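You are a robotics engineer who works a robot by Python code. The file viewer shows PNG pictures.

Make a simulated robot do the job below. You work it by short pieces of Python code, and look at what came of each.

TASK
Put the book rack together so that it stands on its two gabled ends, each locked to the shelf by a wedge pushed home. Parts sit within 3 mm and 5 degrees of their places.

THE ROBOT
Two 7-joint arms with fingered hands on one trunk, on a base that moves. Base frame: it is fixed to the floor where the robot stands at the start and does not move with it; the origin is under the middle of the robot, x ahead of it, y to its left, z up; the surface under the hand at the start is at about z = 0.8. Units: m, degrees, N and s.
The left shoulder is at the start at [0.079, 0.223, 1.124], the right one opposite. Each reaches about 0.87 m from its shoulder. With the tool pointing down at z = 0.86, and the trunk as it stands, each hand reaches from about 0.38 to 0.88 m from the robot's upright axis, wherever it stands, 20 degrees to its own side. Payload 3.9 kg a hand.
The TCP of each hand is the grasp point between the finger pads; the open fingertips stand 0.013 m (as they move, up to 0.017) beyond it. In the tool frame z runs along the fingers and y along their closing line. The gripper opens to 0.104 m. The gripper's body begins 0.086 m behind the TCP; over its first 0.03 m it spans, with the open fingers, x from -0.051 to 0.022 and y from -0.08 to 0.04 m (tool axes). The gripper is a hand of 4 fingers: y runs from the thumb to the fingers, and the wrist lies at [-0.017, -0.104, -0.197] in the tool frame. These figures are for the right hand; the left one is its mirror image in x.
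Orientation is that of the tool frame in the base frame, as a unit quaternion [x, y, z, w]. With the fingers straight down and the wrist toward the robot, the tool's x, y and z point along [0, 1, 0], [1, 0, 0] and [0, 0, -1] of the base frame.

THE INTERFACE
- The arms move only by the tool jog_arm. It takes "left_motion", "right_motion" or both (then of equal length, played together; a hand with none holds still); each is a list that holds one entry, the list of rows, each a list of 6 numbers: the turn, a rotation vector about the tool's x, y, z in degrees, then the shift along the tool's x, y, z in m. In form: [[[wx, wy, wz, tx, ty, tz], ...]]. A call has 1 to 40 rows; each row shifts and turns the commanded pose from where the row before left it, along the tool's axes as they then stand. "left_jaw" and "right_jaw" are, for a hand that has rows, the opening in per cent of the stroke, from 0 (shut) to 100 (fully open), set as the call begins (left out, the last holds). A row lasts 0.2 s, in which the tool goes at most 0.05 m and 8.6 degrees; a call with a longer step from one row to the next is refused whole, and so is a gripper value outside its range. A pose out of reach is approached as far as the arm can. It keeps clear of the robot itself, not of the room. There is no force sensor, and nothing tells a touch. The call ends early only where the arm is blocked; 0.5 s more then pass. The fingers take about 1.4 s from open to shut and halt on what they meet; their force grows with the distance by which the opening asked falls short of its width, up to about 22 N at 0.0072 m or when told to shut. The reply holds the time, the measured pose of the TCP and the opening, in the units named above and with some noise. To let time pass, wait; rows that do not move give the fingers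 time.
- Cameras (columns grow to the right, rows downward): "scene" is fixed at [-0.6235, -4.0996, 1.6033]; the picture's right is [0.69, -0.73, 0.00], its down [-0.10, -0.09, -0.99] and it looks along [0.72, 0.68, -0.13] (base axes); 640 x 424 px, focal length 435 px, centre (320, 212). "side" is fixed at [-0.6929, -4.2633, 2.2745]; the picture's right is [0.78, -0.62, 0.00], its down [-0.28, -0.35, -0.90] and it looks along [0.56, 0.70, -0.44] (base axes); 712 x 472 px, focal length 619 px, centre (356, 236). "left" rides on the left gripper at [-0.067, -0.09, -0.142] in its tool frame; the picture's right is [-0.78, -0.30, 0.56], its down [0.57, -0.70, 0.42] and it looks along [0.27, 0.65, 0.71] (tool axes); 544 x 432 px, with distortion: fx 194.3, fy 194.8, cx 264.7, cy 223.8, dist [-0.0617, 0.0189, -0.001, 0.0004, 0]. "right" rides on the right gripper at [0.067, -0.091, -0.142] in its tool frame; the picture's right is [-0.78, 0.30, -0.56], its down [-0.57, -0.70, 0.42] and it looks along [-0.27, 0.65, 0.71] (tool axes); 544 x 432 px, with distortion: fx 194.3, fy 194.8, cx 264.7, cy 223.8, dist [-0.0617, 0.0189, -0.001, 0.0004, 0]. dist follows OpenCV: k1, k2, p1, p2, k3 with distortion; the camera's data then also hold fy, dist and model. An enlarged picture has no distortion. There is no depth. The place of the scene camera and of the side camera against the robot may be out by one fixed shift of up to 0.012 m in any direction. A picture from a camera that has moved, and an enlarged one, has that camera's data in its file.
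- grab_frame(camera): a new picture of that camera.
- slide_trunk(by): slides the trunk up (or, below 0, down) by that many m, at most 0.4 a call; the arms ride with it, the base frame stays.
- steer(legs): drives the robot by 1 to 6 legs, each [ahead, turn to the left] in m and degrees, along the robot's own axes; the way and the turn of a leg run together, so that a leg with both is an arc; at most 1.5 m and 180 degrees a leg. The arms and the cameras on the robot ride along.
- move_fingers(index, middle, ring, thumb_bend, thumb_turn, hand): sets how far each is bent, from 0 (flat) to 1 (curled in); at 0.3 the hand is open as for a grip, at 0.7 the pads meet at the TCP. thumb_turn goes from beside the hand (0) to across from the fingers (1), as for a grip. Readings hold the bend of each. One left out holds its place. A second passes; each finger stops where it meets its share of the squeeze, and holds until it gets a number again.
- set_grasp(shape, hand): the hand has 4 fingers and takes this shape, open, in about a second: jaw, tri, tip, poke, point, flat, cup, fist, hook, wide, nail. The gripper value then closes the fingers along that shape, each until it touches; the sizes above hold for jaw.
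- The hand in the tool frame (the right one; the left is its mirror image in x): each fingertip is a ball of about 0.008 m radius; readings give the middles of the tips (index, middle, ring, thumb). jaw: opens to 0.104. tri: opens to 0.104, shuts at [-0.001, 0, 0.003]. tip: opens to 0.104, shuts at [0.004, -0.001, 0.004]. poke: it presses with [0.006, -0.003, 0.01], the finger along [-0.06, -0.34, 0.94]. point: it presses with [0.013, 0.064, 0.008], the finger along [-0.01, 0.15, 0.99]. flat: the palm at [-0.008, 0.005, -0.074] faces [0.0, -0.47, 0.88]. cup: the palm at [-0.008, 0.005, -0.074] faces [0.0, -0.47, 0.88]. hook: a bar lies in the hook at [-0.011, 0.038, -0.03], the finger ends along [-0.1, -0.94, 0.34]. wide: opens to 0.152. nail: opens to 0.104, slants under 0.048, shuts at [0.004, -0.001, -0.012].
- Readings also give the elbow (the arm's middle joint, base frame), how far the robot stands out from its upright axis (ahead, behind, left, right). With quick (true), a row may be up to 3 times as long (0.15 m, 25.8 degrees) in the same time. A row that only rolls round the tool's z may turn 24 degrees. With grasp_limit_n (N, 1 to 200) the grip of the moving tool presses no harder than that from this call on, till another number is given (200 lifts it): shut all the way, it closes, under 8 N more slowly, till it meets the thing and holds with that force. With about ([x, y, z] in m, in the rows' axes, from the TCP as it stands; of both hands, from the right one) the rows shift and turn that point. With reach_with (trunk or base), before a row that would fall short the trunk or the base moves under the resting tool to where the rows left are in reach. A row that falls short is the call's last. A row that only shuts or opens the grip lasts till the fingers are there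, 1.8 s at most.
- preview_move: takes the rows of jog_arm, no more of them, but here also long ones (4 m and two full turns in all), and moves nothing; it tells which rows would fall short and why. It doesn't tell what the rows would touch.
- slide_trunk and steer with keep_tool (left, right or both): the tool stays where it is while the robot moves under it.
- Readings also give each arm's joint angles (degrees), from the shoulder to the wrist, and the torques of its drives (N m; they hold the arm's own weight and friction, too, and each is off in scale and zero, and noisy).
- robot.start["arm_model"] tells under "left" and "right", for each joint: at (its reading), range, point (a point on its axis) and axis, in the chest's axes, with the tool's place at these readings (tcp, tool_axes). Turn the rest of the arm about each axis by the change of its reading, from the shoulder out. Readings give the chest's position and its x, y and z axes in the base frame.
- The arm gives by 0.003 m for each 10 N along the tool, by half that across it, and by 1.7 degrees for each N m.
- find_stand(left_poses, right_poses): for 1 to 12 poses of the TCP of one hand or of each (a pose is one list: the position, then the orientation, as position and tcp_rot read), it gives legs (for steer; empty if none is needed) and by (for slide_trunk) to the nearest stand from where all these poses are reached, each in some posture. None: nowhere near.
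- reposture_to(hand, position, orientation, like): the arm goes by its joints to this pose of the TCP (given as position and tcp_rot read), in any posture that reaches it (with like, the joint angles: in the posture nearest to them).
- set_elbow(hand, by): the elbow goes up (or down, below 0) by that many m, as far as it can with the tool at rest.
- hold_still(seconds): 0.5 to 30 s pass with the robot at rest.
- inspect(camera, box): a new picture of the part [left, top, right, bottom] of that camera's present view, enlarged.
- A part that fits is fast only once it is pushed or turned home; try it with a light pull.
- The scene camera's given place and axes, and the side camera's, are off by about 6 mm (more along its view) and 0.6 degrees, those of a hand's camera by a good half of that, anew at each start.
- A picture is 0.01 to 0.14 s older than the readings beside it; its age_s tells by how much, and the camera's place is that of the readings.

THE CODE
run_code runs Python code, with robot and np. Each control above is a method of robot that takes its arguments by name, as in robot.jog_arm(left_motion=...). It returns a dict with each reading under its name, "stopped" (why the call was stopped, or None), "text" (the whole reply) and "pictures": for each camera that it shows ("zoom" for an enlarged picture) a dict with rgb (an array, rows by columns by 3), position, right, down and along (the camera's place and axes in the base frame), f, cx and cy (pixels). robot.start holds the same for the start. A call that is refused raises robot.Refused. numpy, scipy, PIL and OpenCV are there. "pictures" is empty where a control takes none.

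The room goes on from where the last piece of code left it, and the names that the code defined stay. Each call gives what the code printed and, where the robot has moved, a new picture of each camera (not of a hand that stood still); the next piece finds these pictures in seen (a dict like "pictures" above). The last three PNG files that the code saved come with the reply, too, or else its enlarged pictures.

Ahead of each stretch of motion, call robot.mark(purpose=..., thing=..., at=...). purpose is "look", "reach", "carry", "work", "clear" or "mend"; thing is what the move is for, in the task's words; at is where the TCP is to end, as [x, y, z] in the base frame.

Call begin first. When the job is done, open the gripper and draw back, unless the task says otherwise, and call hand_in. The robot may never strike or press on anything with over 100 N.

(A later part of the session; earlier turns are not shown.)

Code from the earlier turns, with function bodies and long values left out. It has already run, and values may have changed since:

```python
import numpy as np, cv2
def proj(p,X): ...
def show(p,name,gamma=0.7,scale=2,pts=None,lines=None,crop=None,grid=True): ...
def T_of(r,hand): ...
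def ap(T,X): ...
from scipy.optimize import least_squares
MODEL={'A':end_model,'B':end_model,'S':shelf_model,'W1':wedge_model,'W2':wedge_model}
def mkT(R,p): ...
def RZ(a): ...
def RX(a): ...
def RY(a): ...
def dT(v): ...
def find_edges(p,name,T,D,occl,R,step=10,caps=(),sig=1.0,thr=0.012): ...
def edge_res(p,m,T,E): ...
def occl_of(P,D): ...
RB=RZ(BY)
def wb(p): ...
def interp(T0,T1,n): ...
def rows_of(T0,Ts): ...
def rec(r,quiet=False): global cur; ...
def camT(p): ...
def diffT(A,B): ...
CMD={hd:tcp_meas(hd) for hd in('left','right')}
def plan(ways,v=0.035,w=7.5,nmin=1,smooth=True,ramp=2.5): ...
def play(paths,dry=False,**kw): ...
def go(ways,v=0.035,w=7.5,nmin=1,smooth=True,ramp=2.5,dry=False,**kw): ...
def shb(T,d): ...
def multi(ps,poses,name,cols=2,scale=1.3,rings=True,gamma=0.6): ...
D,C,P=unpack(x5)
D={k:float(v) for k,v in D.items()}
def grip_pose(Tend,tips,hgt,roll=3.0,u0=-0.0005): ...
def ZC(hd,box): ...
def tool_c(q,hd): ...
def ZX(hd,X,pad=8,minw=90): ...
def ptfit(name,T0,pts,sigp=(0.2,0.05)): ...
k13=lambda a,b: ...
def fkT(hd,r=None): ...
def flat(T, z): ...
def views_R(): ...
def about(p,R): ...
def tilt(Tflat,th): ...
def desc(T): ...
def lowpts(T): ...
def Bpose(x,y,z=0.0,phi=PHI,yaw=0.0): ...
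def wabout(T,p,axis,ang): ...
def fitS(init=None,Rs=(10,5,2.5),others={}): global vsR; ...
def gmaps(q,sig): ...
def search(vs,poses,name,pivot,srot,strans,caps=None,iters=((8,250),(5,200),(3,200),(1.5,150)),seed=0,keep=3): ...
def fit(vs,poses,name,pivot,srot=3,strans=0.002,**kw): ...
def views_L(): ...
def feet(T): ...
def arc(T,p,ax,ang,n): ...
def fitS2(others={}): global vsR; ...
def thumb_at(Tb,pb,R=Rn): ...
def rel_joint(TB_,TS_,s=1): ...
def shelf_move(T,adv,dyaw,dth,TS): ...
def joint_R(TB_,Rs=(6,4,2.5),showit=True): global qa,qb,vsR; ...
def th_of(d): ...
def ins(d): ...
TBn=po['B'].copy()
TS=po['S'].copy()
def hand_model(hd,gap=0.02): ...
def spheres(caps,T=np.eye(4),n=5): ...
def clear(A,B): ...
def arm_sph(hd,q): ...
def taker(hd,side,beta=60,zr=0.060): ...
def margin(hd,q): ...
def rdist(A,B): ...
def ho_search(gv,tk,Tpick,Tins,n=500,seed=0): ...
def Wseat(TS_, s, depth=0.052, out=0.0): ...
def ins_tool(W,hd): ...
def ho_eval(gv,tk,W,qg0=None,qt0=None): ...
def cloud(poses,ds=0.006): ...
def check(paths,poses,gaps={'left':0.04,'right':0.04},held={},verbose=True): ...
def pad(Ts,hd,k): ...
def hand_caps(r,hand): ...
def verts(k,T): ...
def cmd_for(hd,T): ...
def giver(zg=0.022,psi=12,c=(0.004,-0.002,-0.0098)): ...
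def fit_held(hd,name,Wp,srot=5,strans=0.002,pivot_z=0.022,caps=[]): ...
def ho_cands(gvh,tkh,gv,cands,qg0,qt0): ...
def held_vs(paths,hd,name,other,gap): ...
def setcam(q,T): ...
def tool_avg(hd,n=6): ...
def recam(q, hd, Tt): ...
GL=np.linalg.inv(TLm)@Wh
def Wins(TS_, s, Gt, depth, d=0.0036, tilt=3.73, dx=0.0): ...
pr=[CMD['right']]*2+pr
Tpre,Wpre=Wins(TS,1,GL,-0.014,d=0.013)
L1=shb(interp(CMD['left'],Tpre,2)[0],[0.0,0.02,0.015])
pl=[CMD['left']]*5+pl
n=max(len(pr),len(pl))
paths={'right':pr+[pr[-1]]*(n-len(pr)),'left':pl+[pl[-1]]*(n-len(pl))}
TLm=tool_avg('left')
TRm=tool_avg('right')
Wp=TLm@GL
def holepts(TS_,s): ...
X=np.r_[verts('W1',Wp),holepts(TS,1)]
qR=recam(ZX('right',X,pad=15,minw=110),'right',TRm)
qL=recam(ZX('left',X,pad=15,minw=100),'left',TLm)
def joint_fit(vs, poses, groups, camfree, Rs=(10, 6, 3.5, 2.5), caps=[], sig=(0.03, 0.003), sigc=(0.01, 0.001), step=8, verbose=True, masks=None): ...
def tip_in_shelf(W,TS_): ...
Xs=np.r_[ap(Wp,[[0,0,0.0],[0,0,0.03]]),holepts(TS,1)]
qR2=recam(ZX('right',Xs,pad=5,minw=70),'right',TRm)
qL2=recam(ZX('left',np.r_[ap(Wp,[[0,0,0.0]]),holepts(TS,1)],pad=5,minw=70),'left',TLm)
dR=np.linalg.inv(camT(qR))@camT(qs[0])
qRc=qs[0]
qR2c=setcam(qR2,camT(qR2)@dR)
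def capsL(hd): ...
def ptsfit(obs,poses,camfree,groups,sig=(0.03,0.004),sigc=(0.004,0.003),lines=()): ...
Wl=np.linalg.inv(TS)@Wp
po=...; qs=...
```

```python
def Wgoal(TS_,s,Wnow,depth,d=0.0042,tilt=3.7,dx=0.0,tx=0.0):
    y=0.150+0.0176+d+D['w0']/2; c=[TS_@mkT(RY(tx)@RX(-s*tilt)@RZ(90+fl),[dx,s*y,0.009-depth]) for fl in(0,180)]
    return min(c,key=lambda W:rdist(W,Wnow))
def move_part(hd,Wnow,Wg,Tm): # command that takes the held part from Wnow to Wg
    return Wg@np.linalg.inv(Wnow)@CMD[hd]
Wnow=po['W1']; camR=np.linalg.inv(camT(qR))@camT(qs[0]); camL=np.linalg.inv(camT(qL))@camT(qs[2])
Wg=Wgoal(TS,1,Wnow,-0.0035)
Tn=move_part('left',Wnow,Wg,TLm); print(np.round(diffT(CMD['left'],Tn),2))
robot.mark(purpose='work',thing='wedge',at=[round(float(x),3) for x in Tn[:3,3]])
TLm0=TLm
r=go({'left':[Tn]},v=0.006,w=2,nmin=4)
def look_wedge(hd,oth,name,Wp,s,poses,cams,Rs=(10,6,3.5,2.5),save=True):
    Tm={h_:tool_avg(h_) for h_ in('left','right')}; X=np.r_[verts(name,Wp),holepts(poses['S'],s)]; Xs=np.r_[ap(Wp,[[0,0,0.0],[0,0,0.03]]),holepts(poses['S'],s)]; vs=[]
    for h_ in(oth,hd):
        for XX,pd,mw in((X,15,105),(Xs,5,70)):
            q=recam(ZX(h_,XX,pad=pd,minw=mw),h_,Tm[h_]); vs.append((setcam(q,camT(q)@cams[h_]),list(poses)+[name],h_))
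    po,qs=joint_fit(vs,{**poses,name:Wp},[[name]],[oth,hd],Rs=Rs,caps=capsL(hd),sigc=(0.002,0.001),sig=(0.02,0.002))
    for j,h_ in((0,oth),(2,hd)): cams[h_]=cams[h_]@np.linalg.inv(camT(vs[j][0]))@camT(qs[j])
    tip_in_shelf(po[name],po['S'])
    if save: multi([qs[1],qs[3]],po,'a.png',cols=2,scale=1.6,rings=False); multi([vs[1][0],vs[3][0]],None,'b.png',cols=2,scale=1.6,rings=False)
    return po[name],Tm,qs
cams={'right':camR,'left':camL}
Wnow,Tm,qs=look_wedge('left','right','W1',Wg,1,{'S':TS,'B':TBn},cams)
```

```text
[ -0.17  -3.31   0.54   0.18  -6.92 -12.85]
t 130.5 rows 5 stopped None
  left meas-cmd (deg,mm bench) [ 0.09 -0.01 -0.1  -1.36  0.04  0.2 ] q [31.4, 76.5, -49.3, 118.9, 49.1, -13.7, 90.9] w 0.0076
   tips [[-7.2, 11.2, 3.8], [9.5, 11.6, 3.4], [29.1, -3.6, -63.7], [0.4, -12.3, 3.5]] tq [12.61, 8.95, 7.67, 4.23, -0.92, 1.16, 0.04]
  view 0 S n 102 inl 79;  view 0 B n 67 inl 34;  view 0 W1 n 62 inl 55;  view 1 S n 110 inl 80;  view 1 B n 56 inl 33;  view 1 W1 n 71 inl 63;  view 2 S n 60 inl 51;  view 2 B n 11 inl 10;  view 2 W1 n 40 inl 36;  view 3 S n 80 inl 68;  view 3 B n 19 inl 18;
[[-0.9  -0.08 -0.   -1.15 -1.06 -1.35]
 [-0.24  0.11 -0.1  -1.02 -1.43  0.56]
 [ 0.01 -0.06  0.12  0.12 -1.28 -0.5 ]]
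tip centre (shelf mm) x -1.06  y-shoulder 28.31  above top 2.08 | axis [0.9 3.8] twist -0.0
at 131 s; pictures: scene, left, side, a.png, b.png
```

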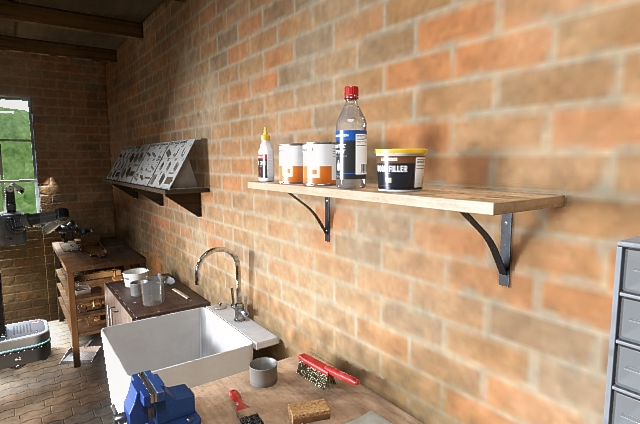

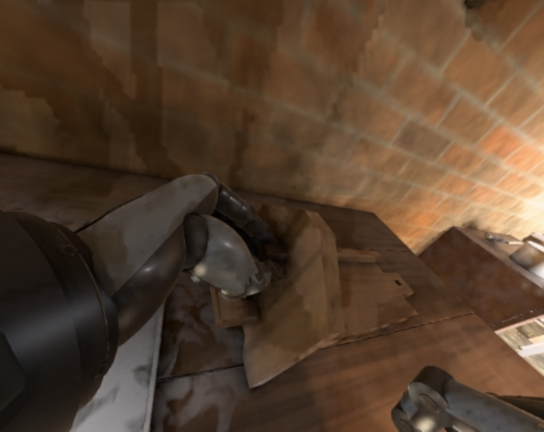

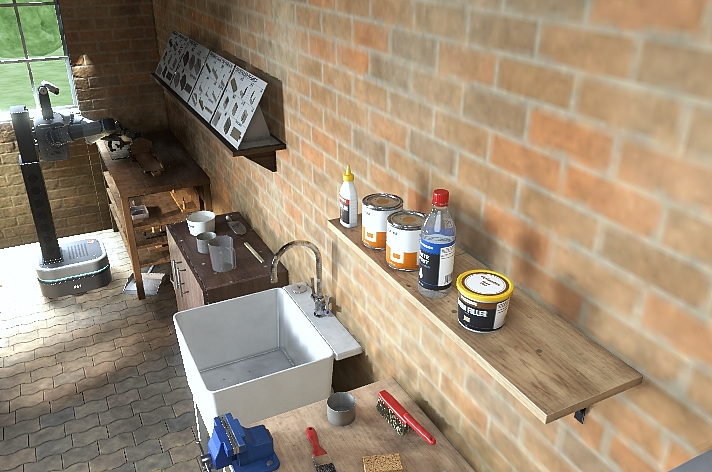

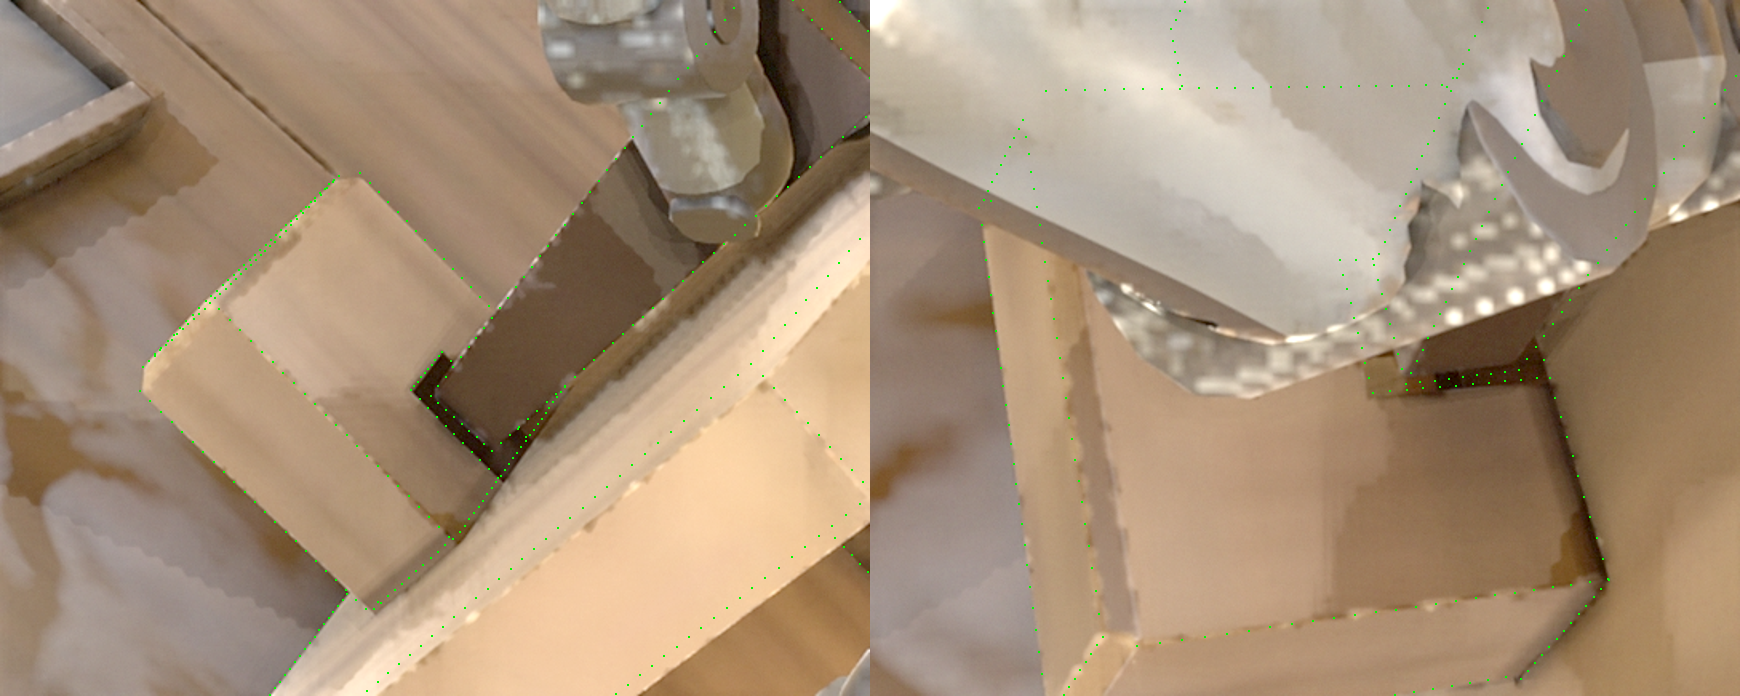

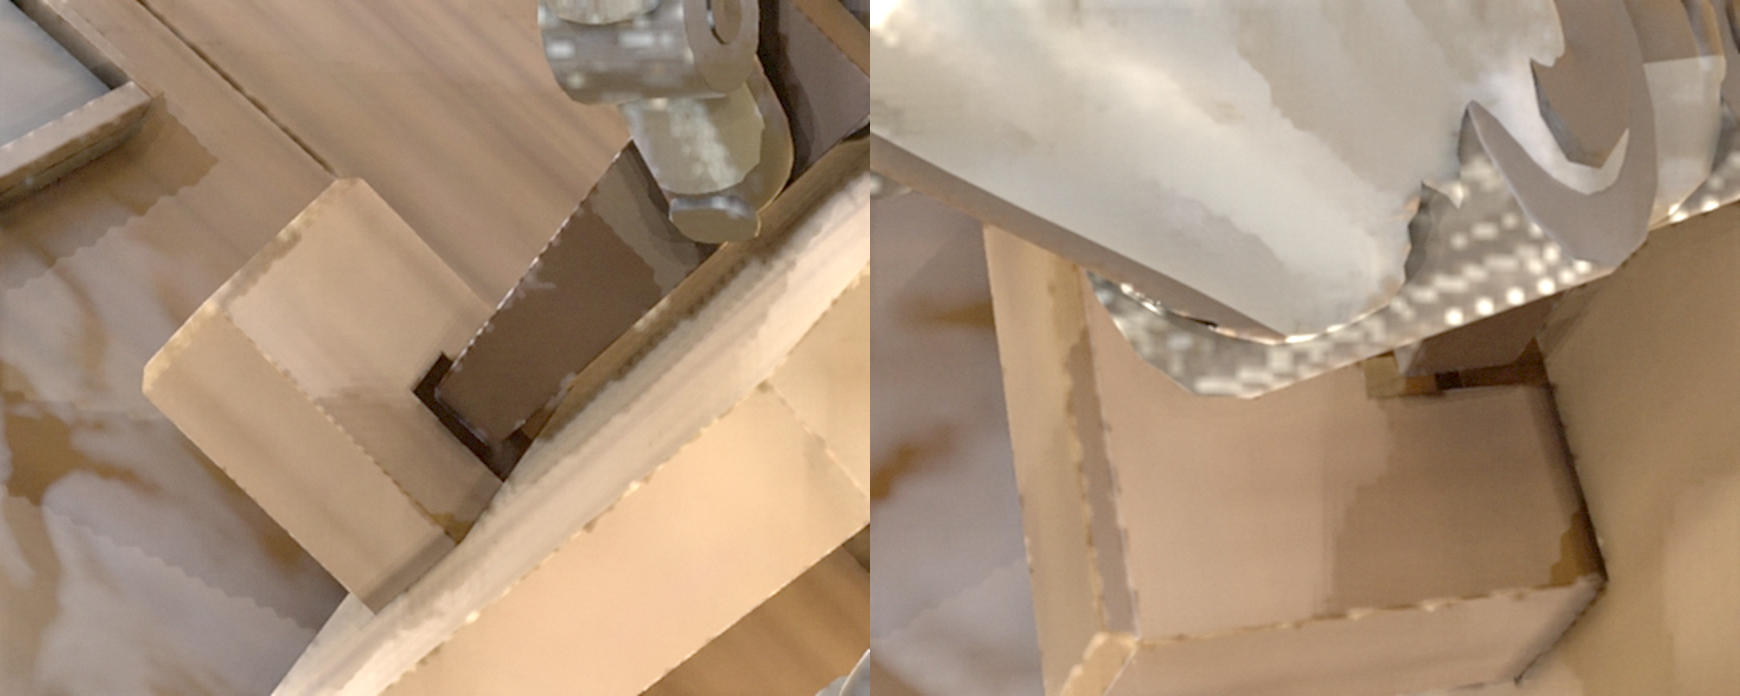

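```python
Tm={h_:tool_avg(h_) for h_ in('left','right')}
vs=[]
for h_ in('right','left'):
    for XX in (verts('B',TBn),np.r_[verts('W1',Wnow),holepts(TS,1)]):
        q=recam(ZX(h_,XX,pad=10,minw=105),h_,Tm[h_]); vs.append((setcam(q,camT(q)@(camR if h_=='right' else camL)),['S','B','W1'],h_))
po,qs=joint_fit(vs,{'S':TS,'B':TBn,'W1':Wnow},[['B'],['S'],['W1']],['left'],Rs=(12,8,5,3,2.5),caps=capsL('left')+hand_caps(cur,'right'),sigc=(0.003,0.002))
print(desc(TBn),'->',desc(po['B'])); print(desc(TS),'->',desc(po['S'])); rel_joint(TBn,TS,1); rel_joint(po['B'],po['S'],1); tip_in_shelf(po['W1'],po['S'])
multi(qs,po,'a.png',cols=2,scale=1.5,rings=False)
```

```text
view 0 S n 72 inl 66;  view 0 B n 160 inl 150;  view 0 W1 n 54 inl 48;  view 1 S n 85 inl 73;  view 1 B n 144 inl 132;  view 1 W1 n 79 inl 74;  view 2 S n 122 inl 106;  view 2 B n 129 inl 114;  view 2 W1 n 19 inl 17;  view 3 S n 66 inl 52;  view 3 B n 13 inl 11;  view 3 W1 n 43 inl 38;
[[ 1.3   1.   -0.07 -1.55  0.02 -1.54]
 [ 0.11  0.43  0.18 -0.78  0.1   0.9 ]
 [ 0.25  0.18  0.49  0.09 -0.62  0.79]
 [ 0.18 -0.14 -0.15  0.96 -0.97 -2.63]]
yaw 4.35 tiltX 6.74 rollY -0.19 pos(b) [705.3 144.9 803.3] -> yaw 4.27 tiltX 8.03 rollY 0.83 pos(b) [703.8 145.  801.8]
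yaw 4.59 tiltX 7.12 rollY 0.31 pos(b) [718.9 -20.5 834.8] -> yaw 4.78 tiltX 7.23 rollY 0.72 pos(b) [718.1 -20.5 835.7]
tenon tip in end frame (mm) [ 0.28 50.93 52.13] shoulder [  0.53 -11.07  51.72] rel yaw/tilt/roll [0.24 0.38 0.52]
tenon tip in end frame (mm) [-0.64 52.22 53.83] shoulder [-0.11 -9.77 54.71] rel yaw/tilt/roll [ 0.49 -0.81 -0.04]
tip centre (shelf mm) x -0.40  y-shoulder 28.18  above top 1.63 | axis [0.2 3.7] twist 0.3
at 131 s; pictures: a.png
```

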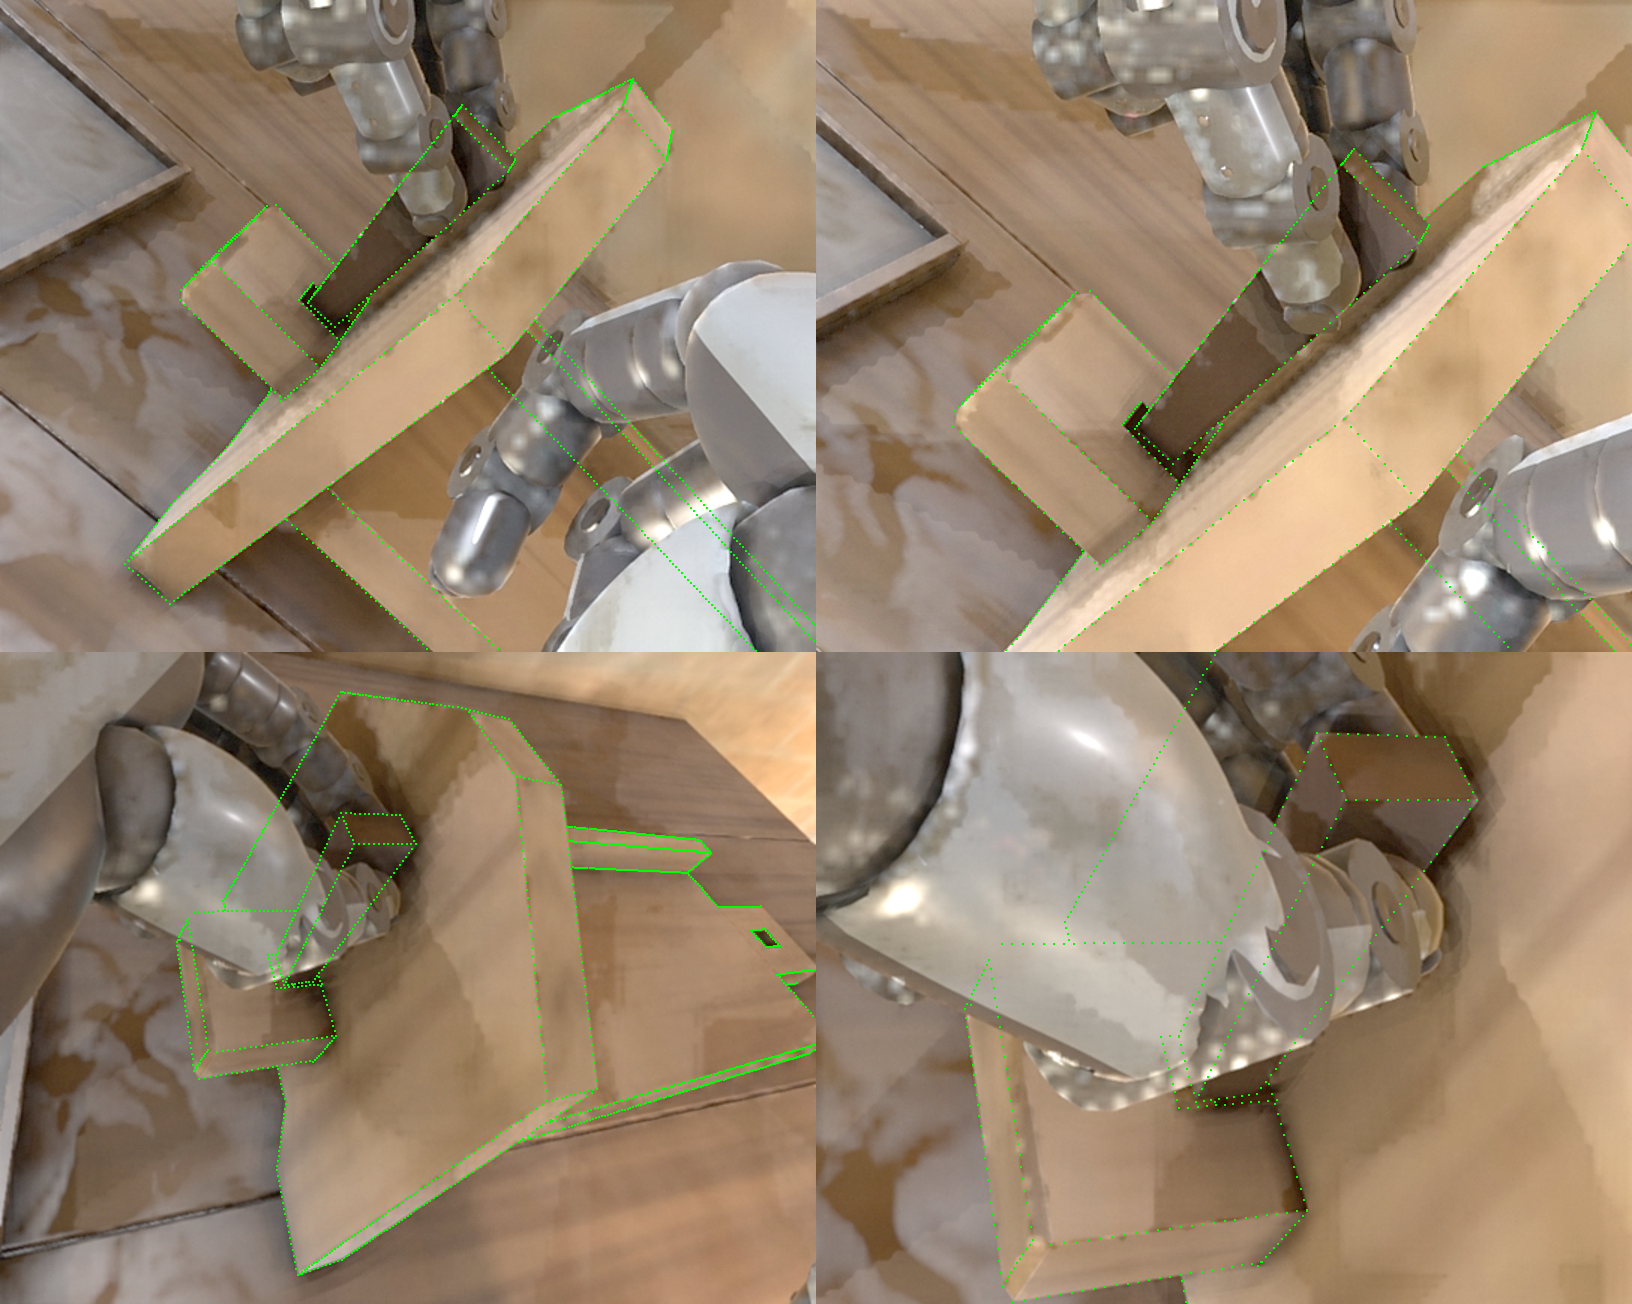

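```python
Wnow=po['W1']; TS1=po['S']; TB1=po['B']
ways=[move_part('left',Wnow,Wgoal(TS1,1,Wnow,dp,d=d0,tilt=3.7+a,dx=-0.0001),None) for dp,d0,a in((0.003,0.0047,1.3),(0.011,0.0033,3.2),(0.022,0.0019,4.8))]
robot.mark(purpose='work',thing='wedge',at=[round(float(x),3) for x in ways[-1][:3,3]])
r=go({'left':ways},v=0.004,w=1.5)
Wg=Wgoal(TS1,1,Wnow,0.022,d=0.0019,tilt=8.5)
Tm={h_:tool_avg(h_) for h_ in('left','right')}; vs=[]
for h_ in('right','left'):
    q=recam(ZX(h_,np.r_[verts('W1',Wg),holepts(TS,1)],pad=10,minw=105),h_,Tm[h_]); vs.append(setcam(q,camT(q)@(camR if h_=='right' else camL)))
multi(vs,{'S':TS1,'B':TB1,'W1':Wg},'a.png',cols=2,scale=1.6,rings=False)
```

```text
t 132.5 rows 9 stopped None
  left meas-cmd (deg,mm bench) [ 0.03  0.13  0.11  0.19 -1.3   0.3 ] q [27.6, 73.7, -49.5, 115.5, 48.7, -7.0, 89.6] w 0.0069
   tips [[-7.2, 11.2, 3.8], [9.5, 11.6, 3.4], [29.1, -3.6, -63.7], [0.4, -12.3, 3.5]] tq [13.18, 9.84, 7.29, 4.63, -0.72, 1.24, 0.1]
at 133 s; pictures: scene, left, side, a.png
```

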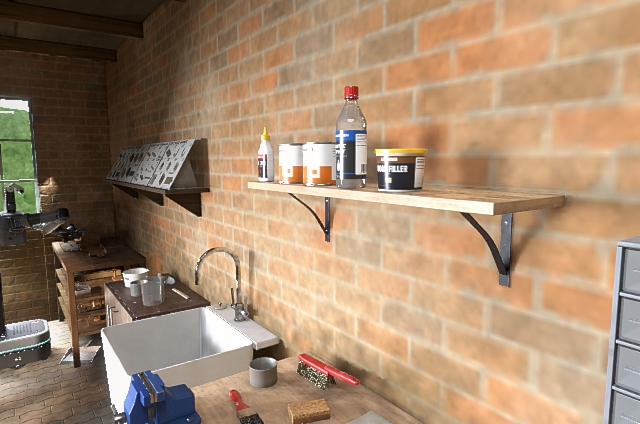

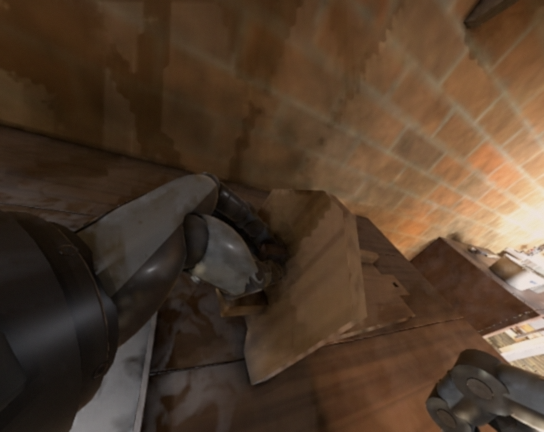

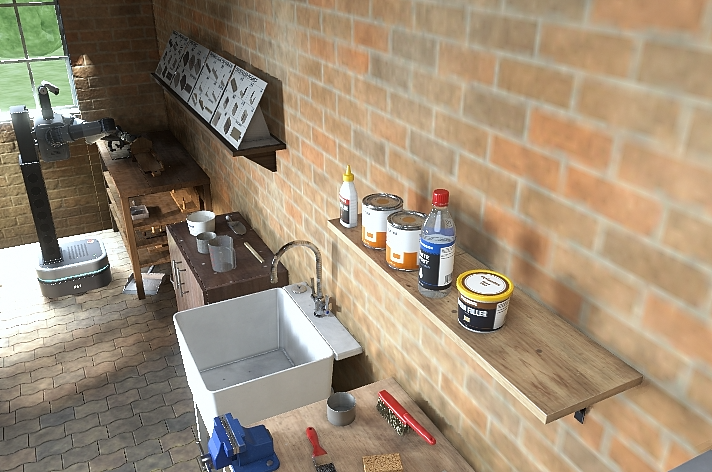

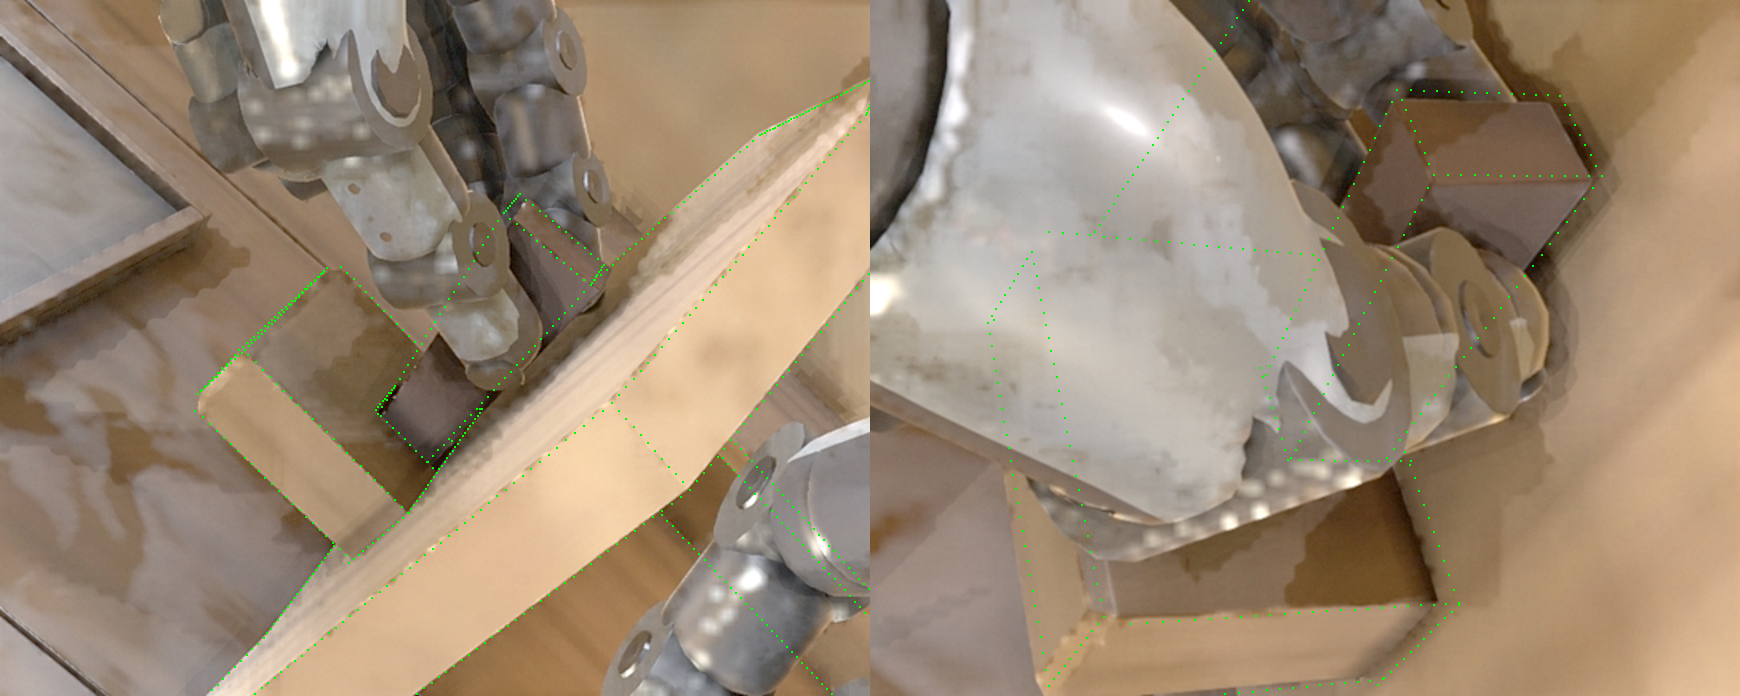

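```python
def shs(T,TS_,d): T=T.copy(); T[:3,3]+=TS_[:3,:3]@np.array(d,float); return T
def press_tool(hd,TS_,s,pt,lean=28,back=0):
    # poke shape: finger direction and pressing point in the tool
    m=1 if hd=='right' else -1; f=np.array([-0.06*m,-0.34,0.94]); f/=np.linalg.norm(f); p=np.array([0.006*m,-0.003,0.010])
    fs=np.array([np.sin(np.radians(back)),-s*np.sin(np.radians(lean)),-np.cos(np.radians(lean))]); fs/=np.linalg.norm(fs)
    def fr(z,yh): y=yh-z*(yh@z); y/=np.linalg.norm(y); return np.c_[np.cross(y,z),y,z]
    R=fr(fs,np.array([1.,0,0]))@fr(f,np.array([0,1.,0])).T
    ball=np.array(pt)+[0,0,0.008]
    return TS_@mkT(R,ball-R@(p-0.008*f))
Tp=press_tool('left',TS1,1,[0,0.150+0.0185+0.0115,0.009+0.022])
print(np.round(wb(Tp[:3,3])*1000),np.round(RB.T@Tp[:3,:3],2).T.tolist(),rdist(Tp,CMD['left']))
L0=CMD['left']; L1=shs(L0,TS1,[0,0.003,0.0]); Thov=shs(Tp,TS1,[0,0.024,0.045])
pl=[shs(L0,TS1,[0,0.0007,0]),shs(L0,TS1,[0,0.0015,0]),L1]
sv=CMD['left']; CMD['left']=L1; pl+=plan({'left':[shs(L1,TS1,[0,0.018,0.008]),Thov]},v=0.015,w=6)['left']; CMD['left']=sv
paths={'left':pl}
check(paths,{'B':TB1,'S':TS1,'A':P['A'],'W2':P['W2']},gaps={'left':0.025,'right':0.03})
play(paths,dry=True)
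print(robot.preview_move(left_motion=[rows_of(CMD['left'],[Thov,shs(Tp,TS1,[0,0,-0.012])])])['text'])
```

```text
[703. 159. 897.] [[-0.06, 0.91, -0.41], [0.93, 0.2, 0.31], [0.36, -0.36, -0.86]] 40.46527379725292
L hand, arm, low [held, low] | R hand, arm, low [held, low] | between (mm)
[[  4 152  67  40 227  97  95]
 [  5 152  67  40 227  97  96]
 [  6 151  68  40 227  97  96]
 [  9 150  69  40 227  97  98]
 [ 17 150  73  40 227  97 102]
 [ 25 159  82  40 227  97 104]
 [ 26 176  92  40 227  97 101]
 [ 26 172 102  40 227  97  98]
 [ 27 169 111  40 227  97  96]
 [ 27 166 119  40 227  97  89]
 [ 27 162 124  40 227  97  77]
 [ 27 158 125  40 227  97  64]
 [ 27 155 125  40 227  97  56]
 [ 27 153 125  40 227  97  54]]
end q {'left': array([ 29.,  71., -43., 129.,  17., -53.,  94.]), 'right': array([  95.,   42., -100.,  136.,   34.,  -84.,  118.])}
PREVIEW 14 rows: every row is in reach
left fingertips at the last pose, as now bent (base frame): [[0.735, 0.031, 0.948], [0.736, 0.048, 0.94], [0.705, 0.094, 0.986], [0.713, 0.038, 0.938]]
every row is in reach
left fingertips at the last pose, as now bent (base frame): [[0.733, 0.014, 0.888], [0.734, 0.031, 0.88], [0.702, 0.077, 0.926], [0.71, 0.021, 0.879]]
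at 133 s; pictures: scene, side
```

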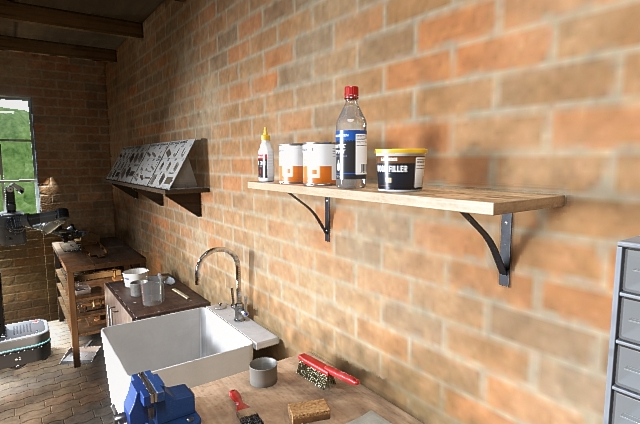

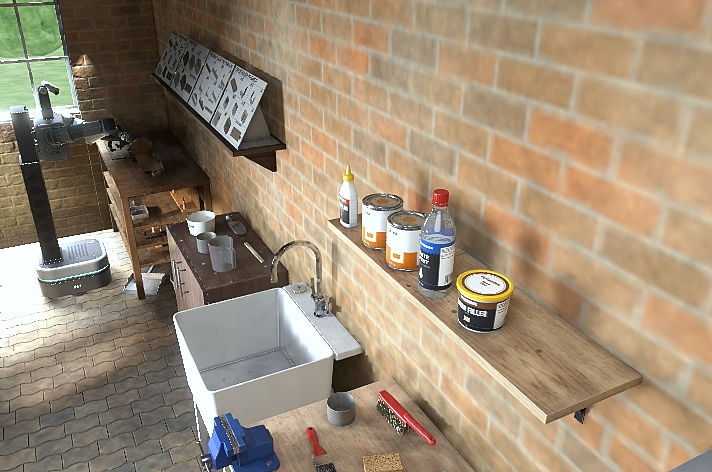

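```python
robot.mark(purpose='clear',thing='wedge',at=[round(float(x),3) for x in Thov[:3,3]])
r=play(paths,left_jaw=28)
Wg=Wgoal(TS1,1,Wnow,0.052,d=0.0004,tilt=3.7)
def two_views(X,pad=10,minw=105):
    Tm={h_:tool_avg(h_) for h_ in('left','right')}; vs=[]
    for h_ in('right','left'):
        q=recam(ZX(h_,X,pad=pad,minw=minw),h_,Tm[h_]); vs.append(setcam(q,camT(q)@cams[h_]))
    return vs
cams={'right':camR,'left':np.eye(4)}
vs=two_views(np.r_[verts('W1',Wg),holepts(TS,1)],pad=15)
multi(vs,{'S':TS1,'B':TB1,'W1':Wg},'a.png',cols=2,scale=1.6,rings=False)
```

```text
t 136.8 rows 14 stopped None
  left meas-cmd (deg,mm bench) [-0.11  0.09  0.26  0.44 -1.68  0.5 ] q [30.7, 71.5, -44.5, 128.9, 17.3, -53.1, 95.8] w 0.0276
   tips [[-8.7, 21.8, 3.8], [10.3, 22.5, 3.6], [29.8, -6.5, -54.2], [0.2, -22.4, 3.3]] tq [12.74, 8.01, 6.42, 4.09, -1.22, 0.5, 0.0]
at 137 s; pictures: scene, left, side, a.png
```

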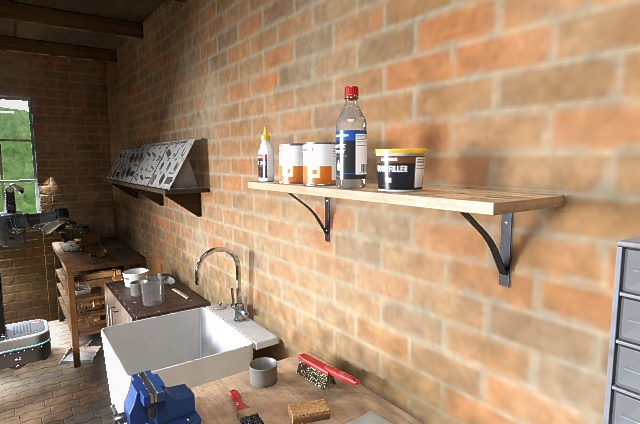

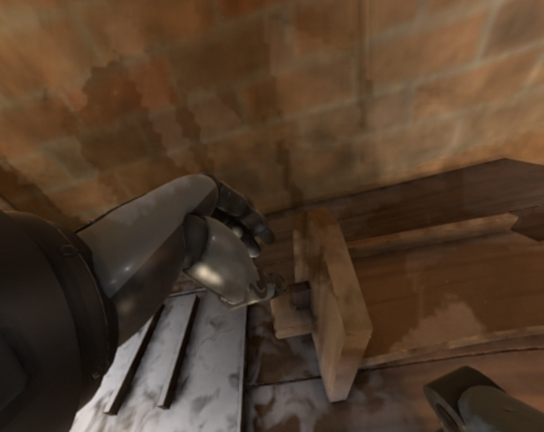

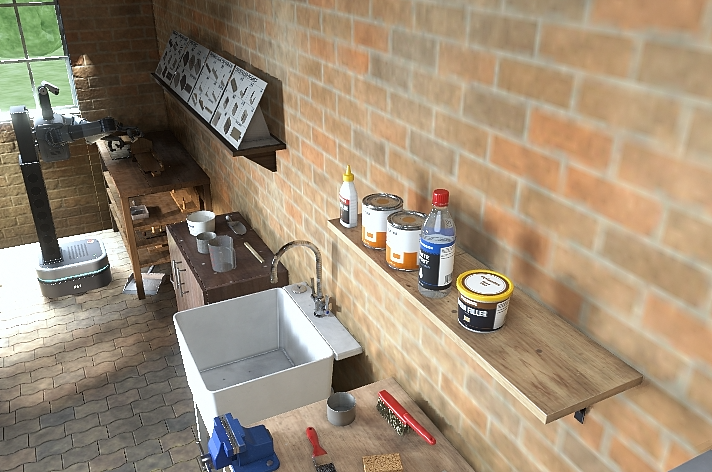

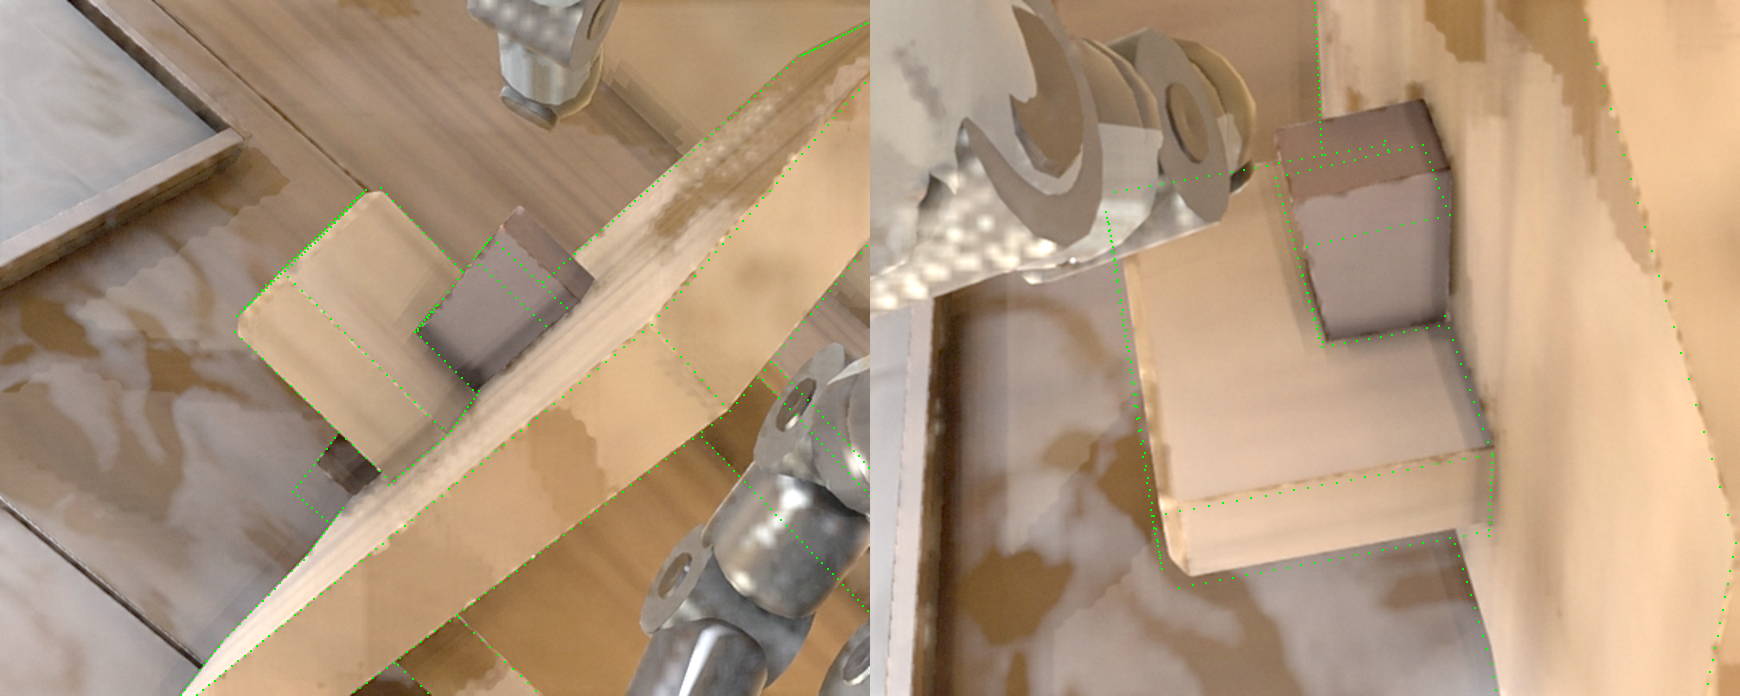

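```python
Wg=Wgoal(TS1,1,Wnow,0.0425,d=0.0008,tilt=3.7)
vs=vs+two_views(verts('B',TB1),pad=10)
po,qs=joint_fit([(q,['S','B','W1'],h_) for q,h_ in zip(vs,('right','left')*2)],{'S':TS1,'B':TB1,'W1':Wg},[['B'],['S'],['W1']],['right'],Rs=(12,8,5,3,2.5),caps=capsL('left')+hand_caps(cur,'right'),sigc=(0.003,0.002))
TS1,TB1,W1a=po['S'],po['B'],po['W1']; rel_joint(TB1,TS1,1); tip_in_shelf(W1a,TS1); print(desc(TB1),desc(TS1))
cams['right']=cams['right']@np.linalg.inv(camT(vs[0]))@camT(qs[0])
multi(qs[:2],po,'a.png',cols=2,scale=1.6,rings=False)
head=ap(np.linalg.inv(TS1)@W1a,[[0,0,D['wL']]])[0]; print('head in shelf',head)
robot.mark(purpose='reach',thing='wedge',at=[round(float(x),3) for x in press_tool('left',TS1,1,head)[:3,3]])
r=robot.set_grasp(shape='poke',hand='left'); rec(r); print(r['left_fingertips'])
vs2=two_views(np.r_[verts('W1',W1a),ap(T_of(cur,'left'),cur['left_fingertips'])],pad=20)
multi(vs2,None,'b.png',cols=2,scale=1.6)
```

```text
view 0 S n 79 inl 65;  view 0 B n 170 inl 156;  view 0 W1 n 44 inl 35;  view 1 S n 99 inl 89;  view 1 B n 65 inl 40;  view 1 W1 n 61 inl 57;  view 2 S n 70 inl 55;  view 2 B n 172 inl 160;  view 2 W1 n 31 inl 25;  view 3 S n 120 inl 102;  view 3 B n 119 inl 93;  view 3 W1 n 23 inl 20;
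[[-0.11 -0.71  0.    2.   -0.67 -0.05]
 [ 0.29  0.15  0.09  1.34 -1.06 -0.65]
 [ 2.1   0.59  0.16 -0.26  2.04  0.51]
 [ 0.22  0.09  0.25  0.14  1.09  2.33]]
tenon tip in end frame (mm) [-0.95 51.74 54.44] shoulder [ -0.32 -10.25  54.87] rel yaw/tilt/roll [ 0.58 -0.4   0.81]
tip centre (shelf mm) x 1.06  y-shoulder 25.03  above top -42.24 | axis [-2.2  3.4] twist 0.1
yaw 4.28 tiltX 7.93 rollY 0.12 pos(b) [705.8 144.5 801.6] yaw 4.86 tiltX 7.53 rollY 0.85 pos(b) [719.5 -21.4 834.9]
head in shelf [-0.0018  0.1794  0.0401]
t 138.4 stopped None
  left [0.7231, 0.0394, 0.9445] [0.697, 0.666, -0.046, 0.261] w 0.0 [0.71, 0.91, 0.91, 1.0, 0.85] [30.7, 71.5, -44.5, 128.9, 17.3, -53.1, 95.8]
  right [0.5552, -0.0217, 0.9153] [0.72, 0.686, 0.073, 0.074] w 0.0319 [0.7, 0.93, 0.95, 0.5, 1.0] [95.3, 42.5, -99.8, 136.4, 33.9, -84.1, 118.2]
[[-0.007, -0.0021, 0.0015], [0.0115, -0.0027, -0.0432], [0.03, -0.0073, -0.0475], [-0.0166, 0.002, -0.0333]]
at 138 s; pictures: scene, left, side, a.png, b.png
```

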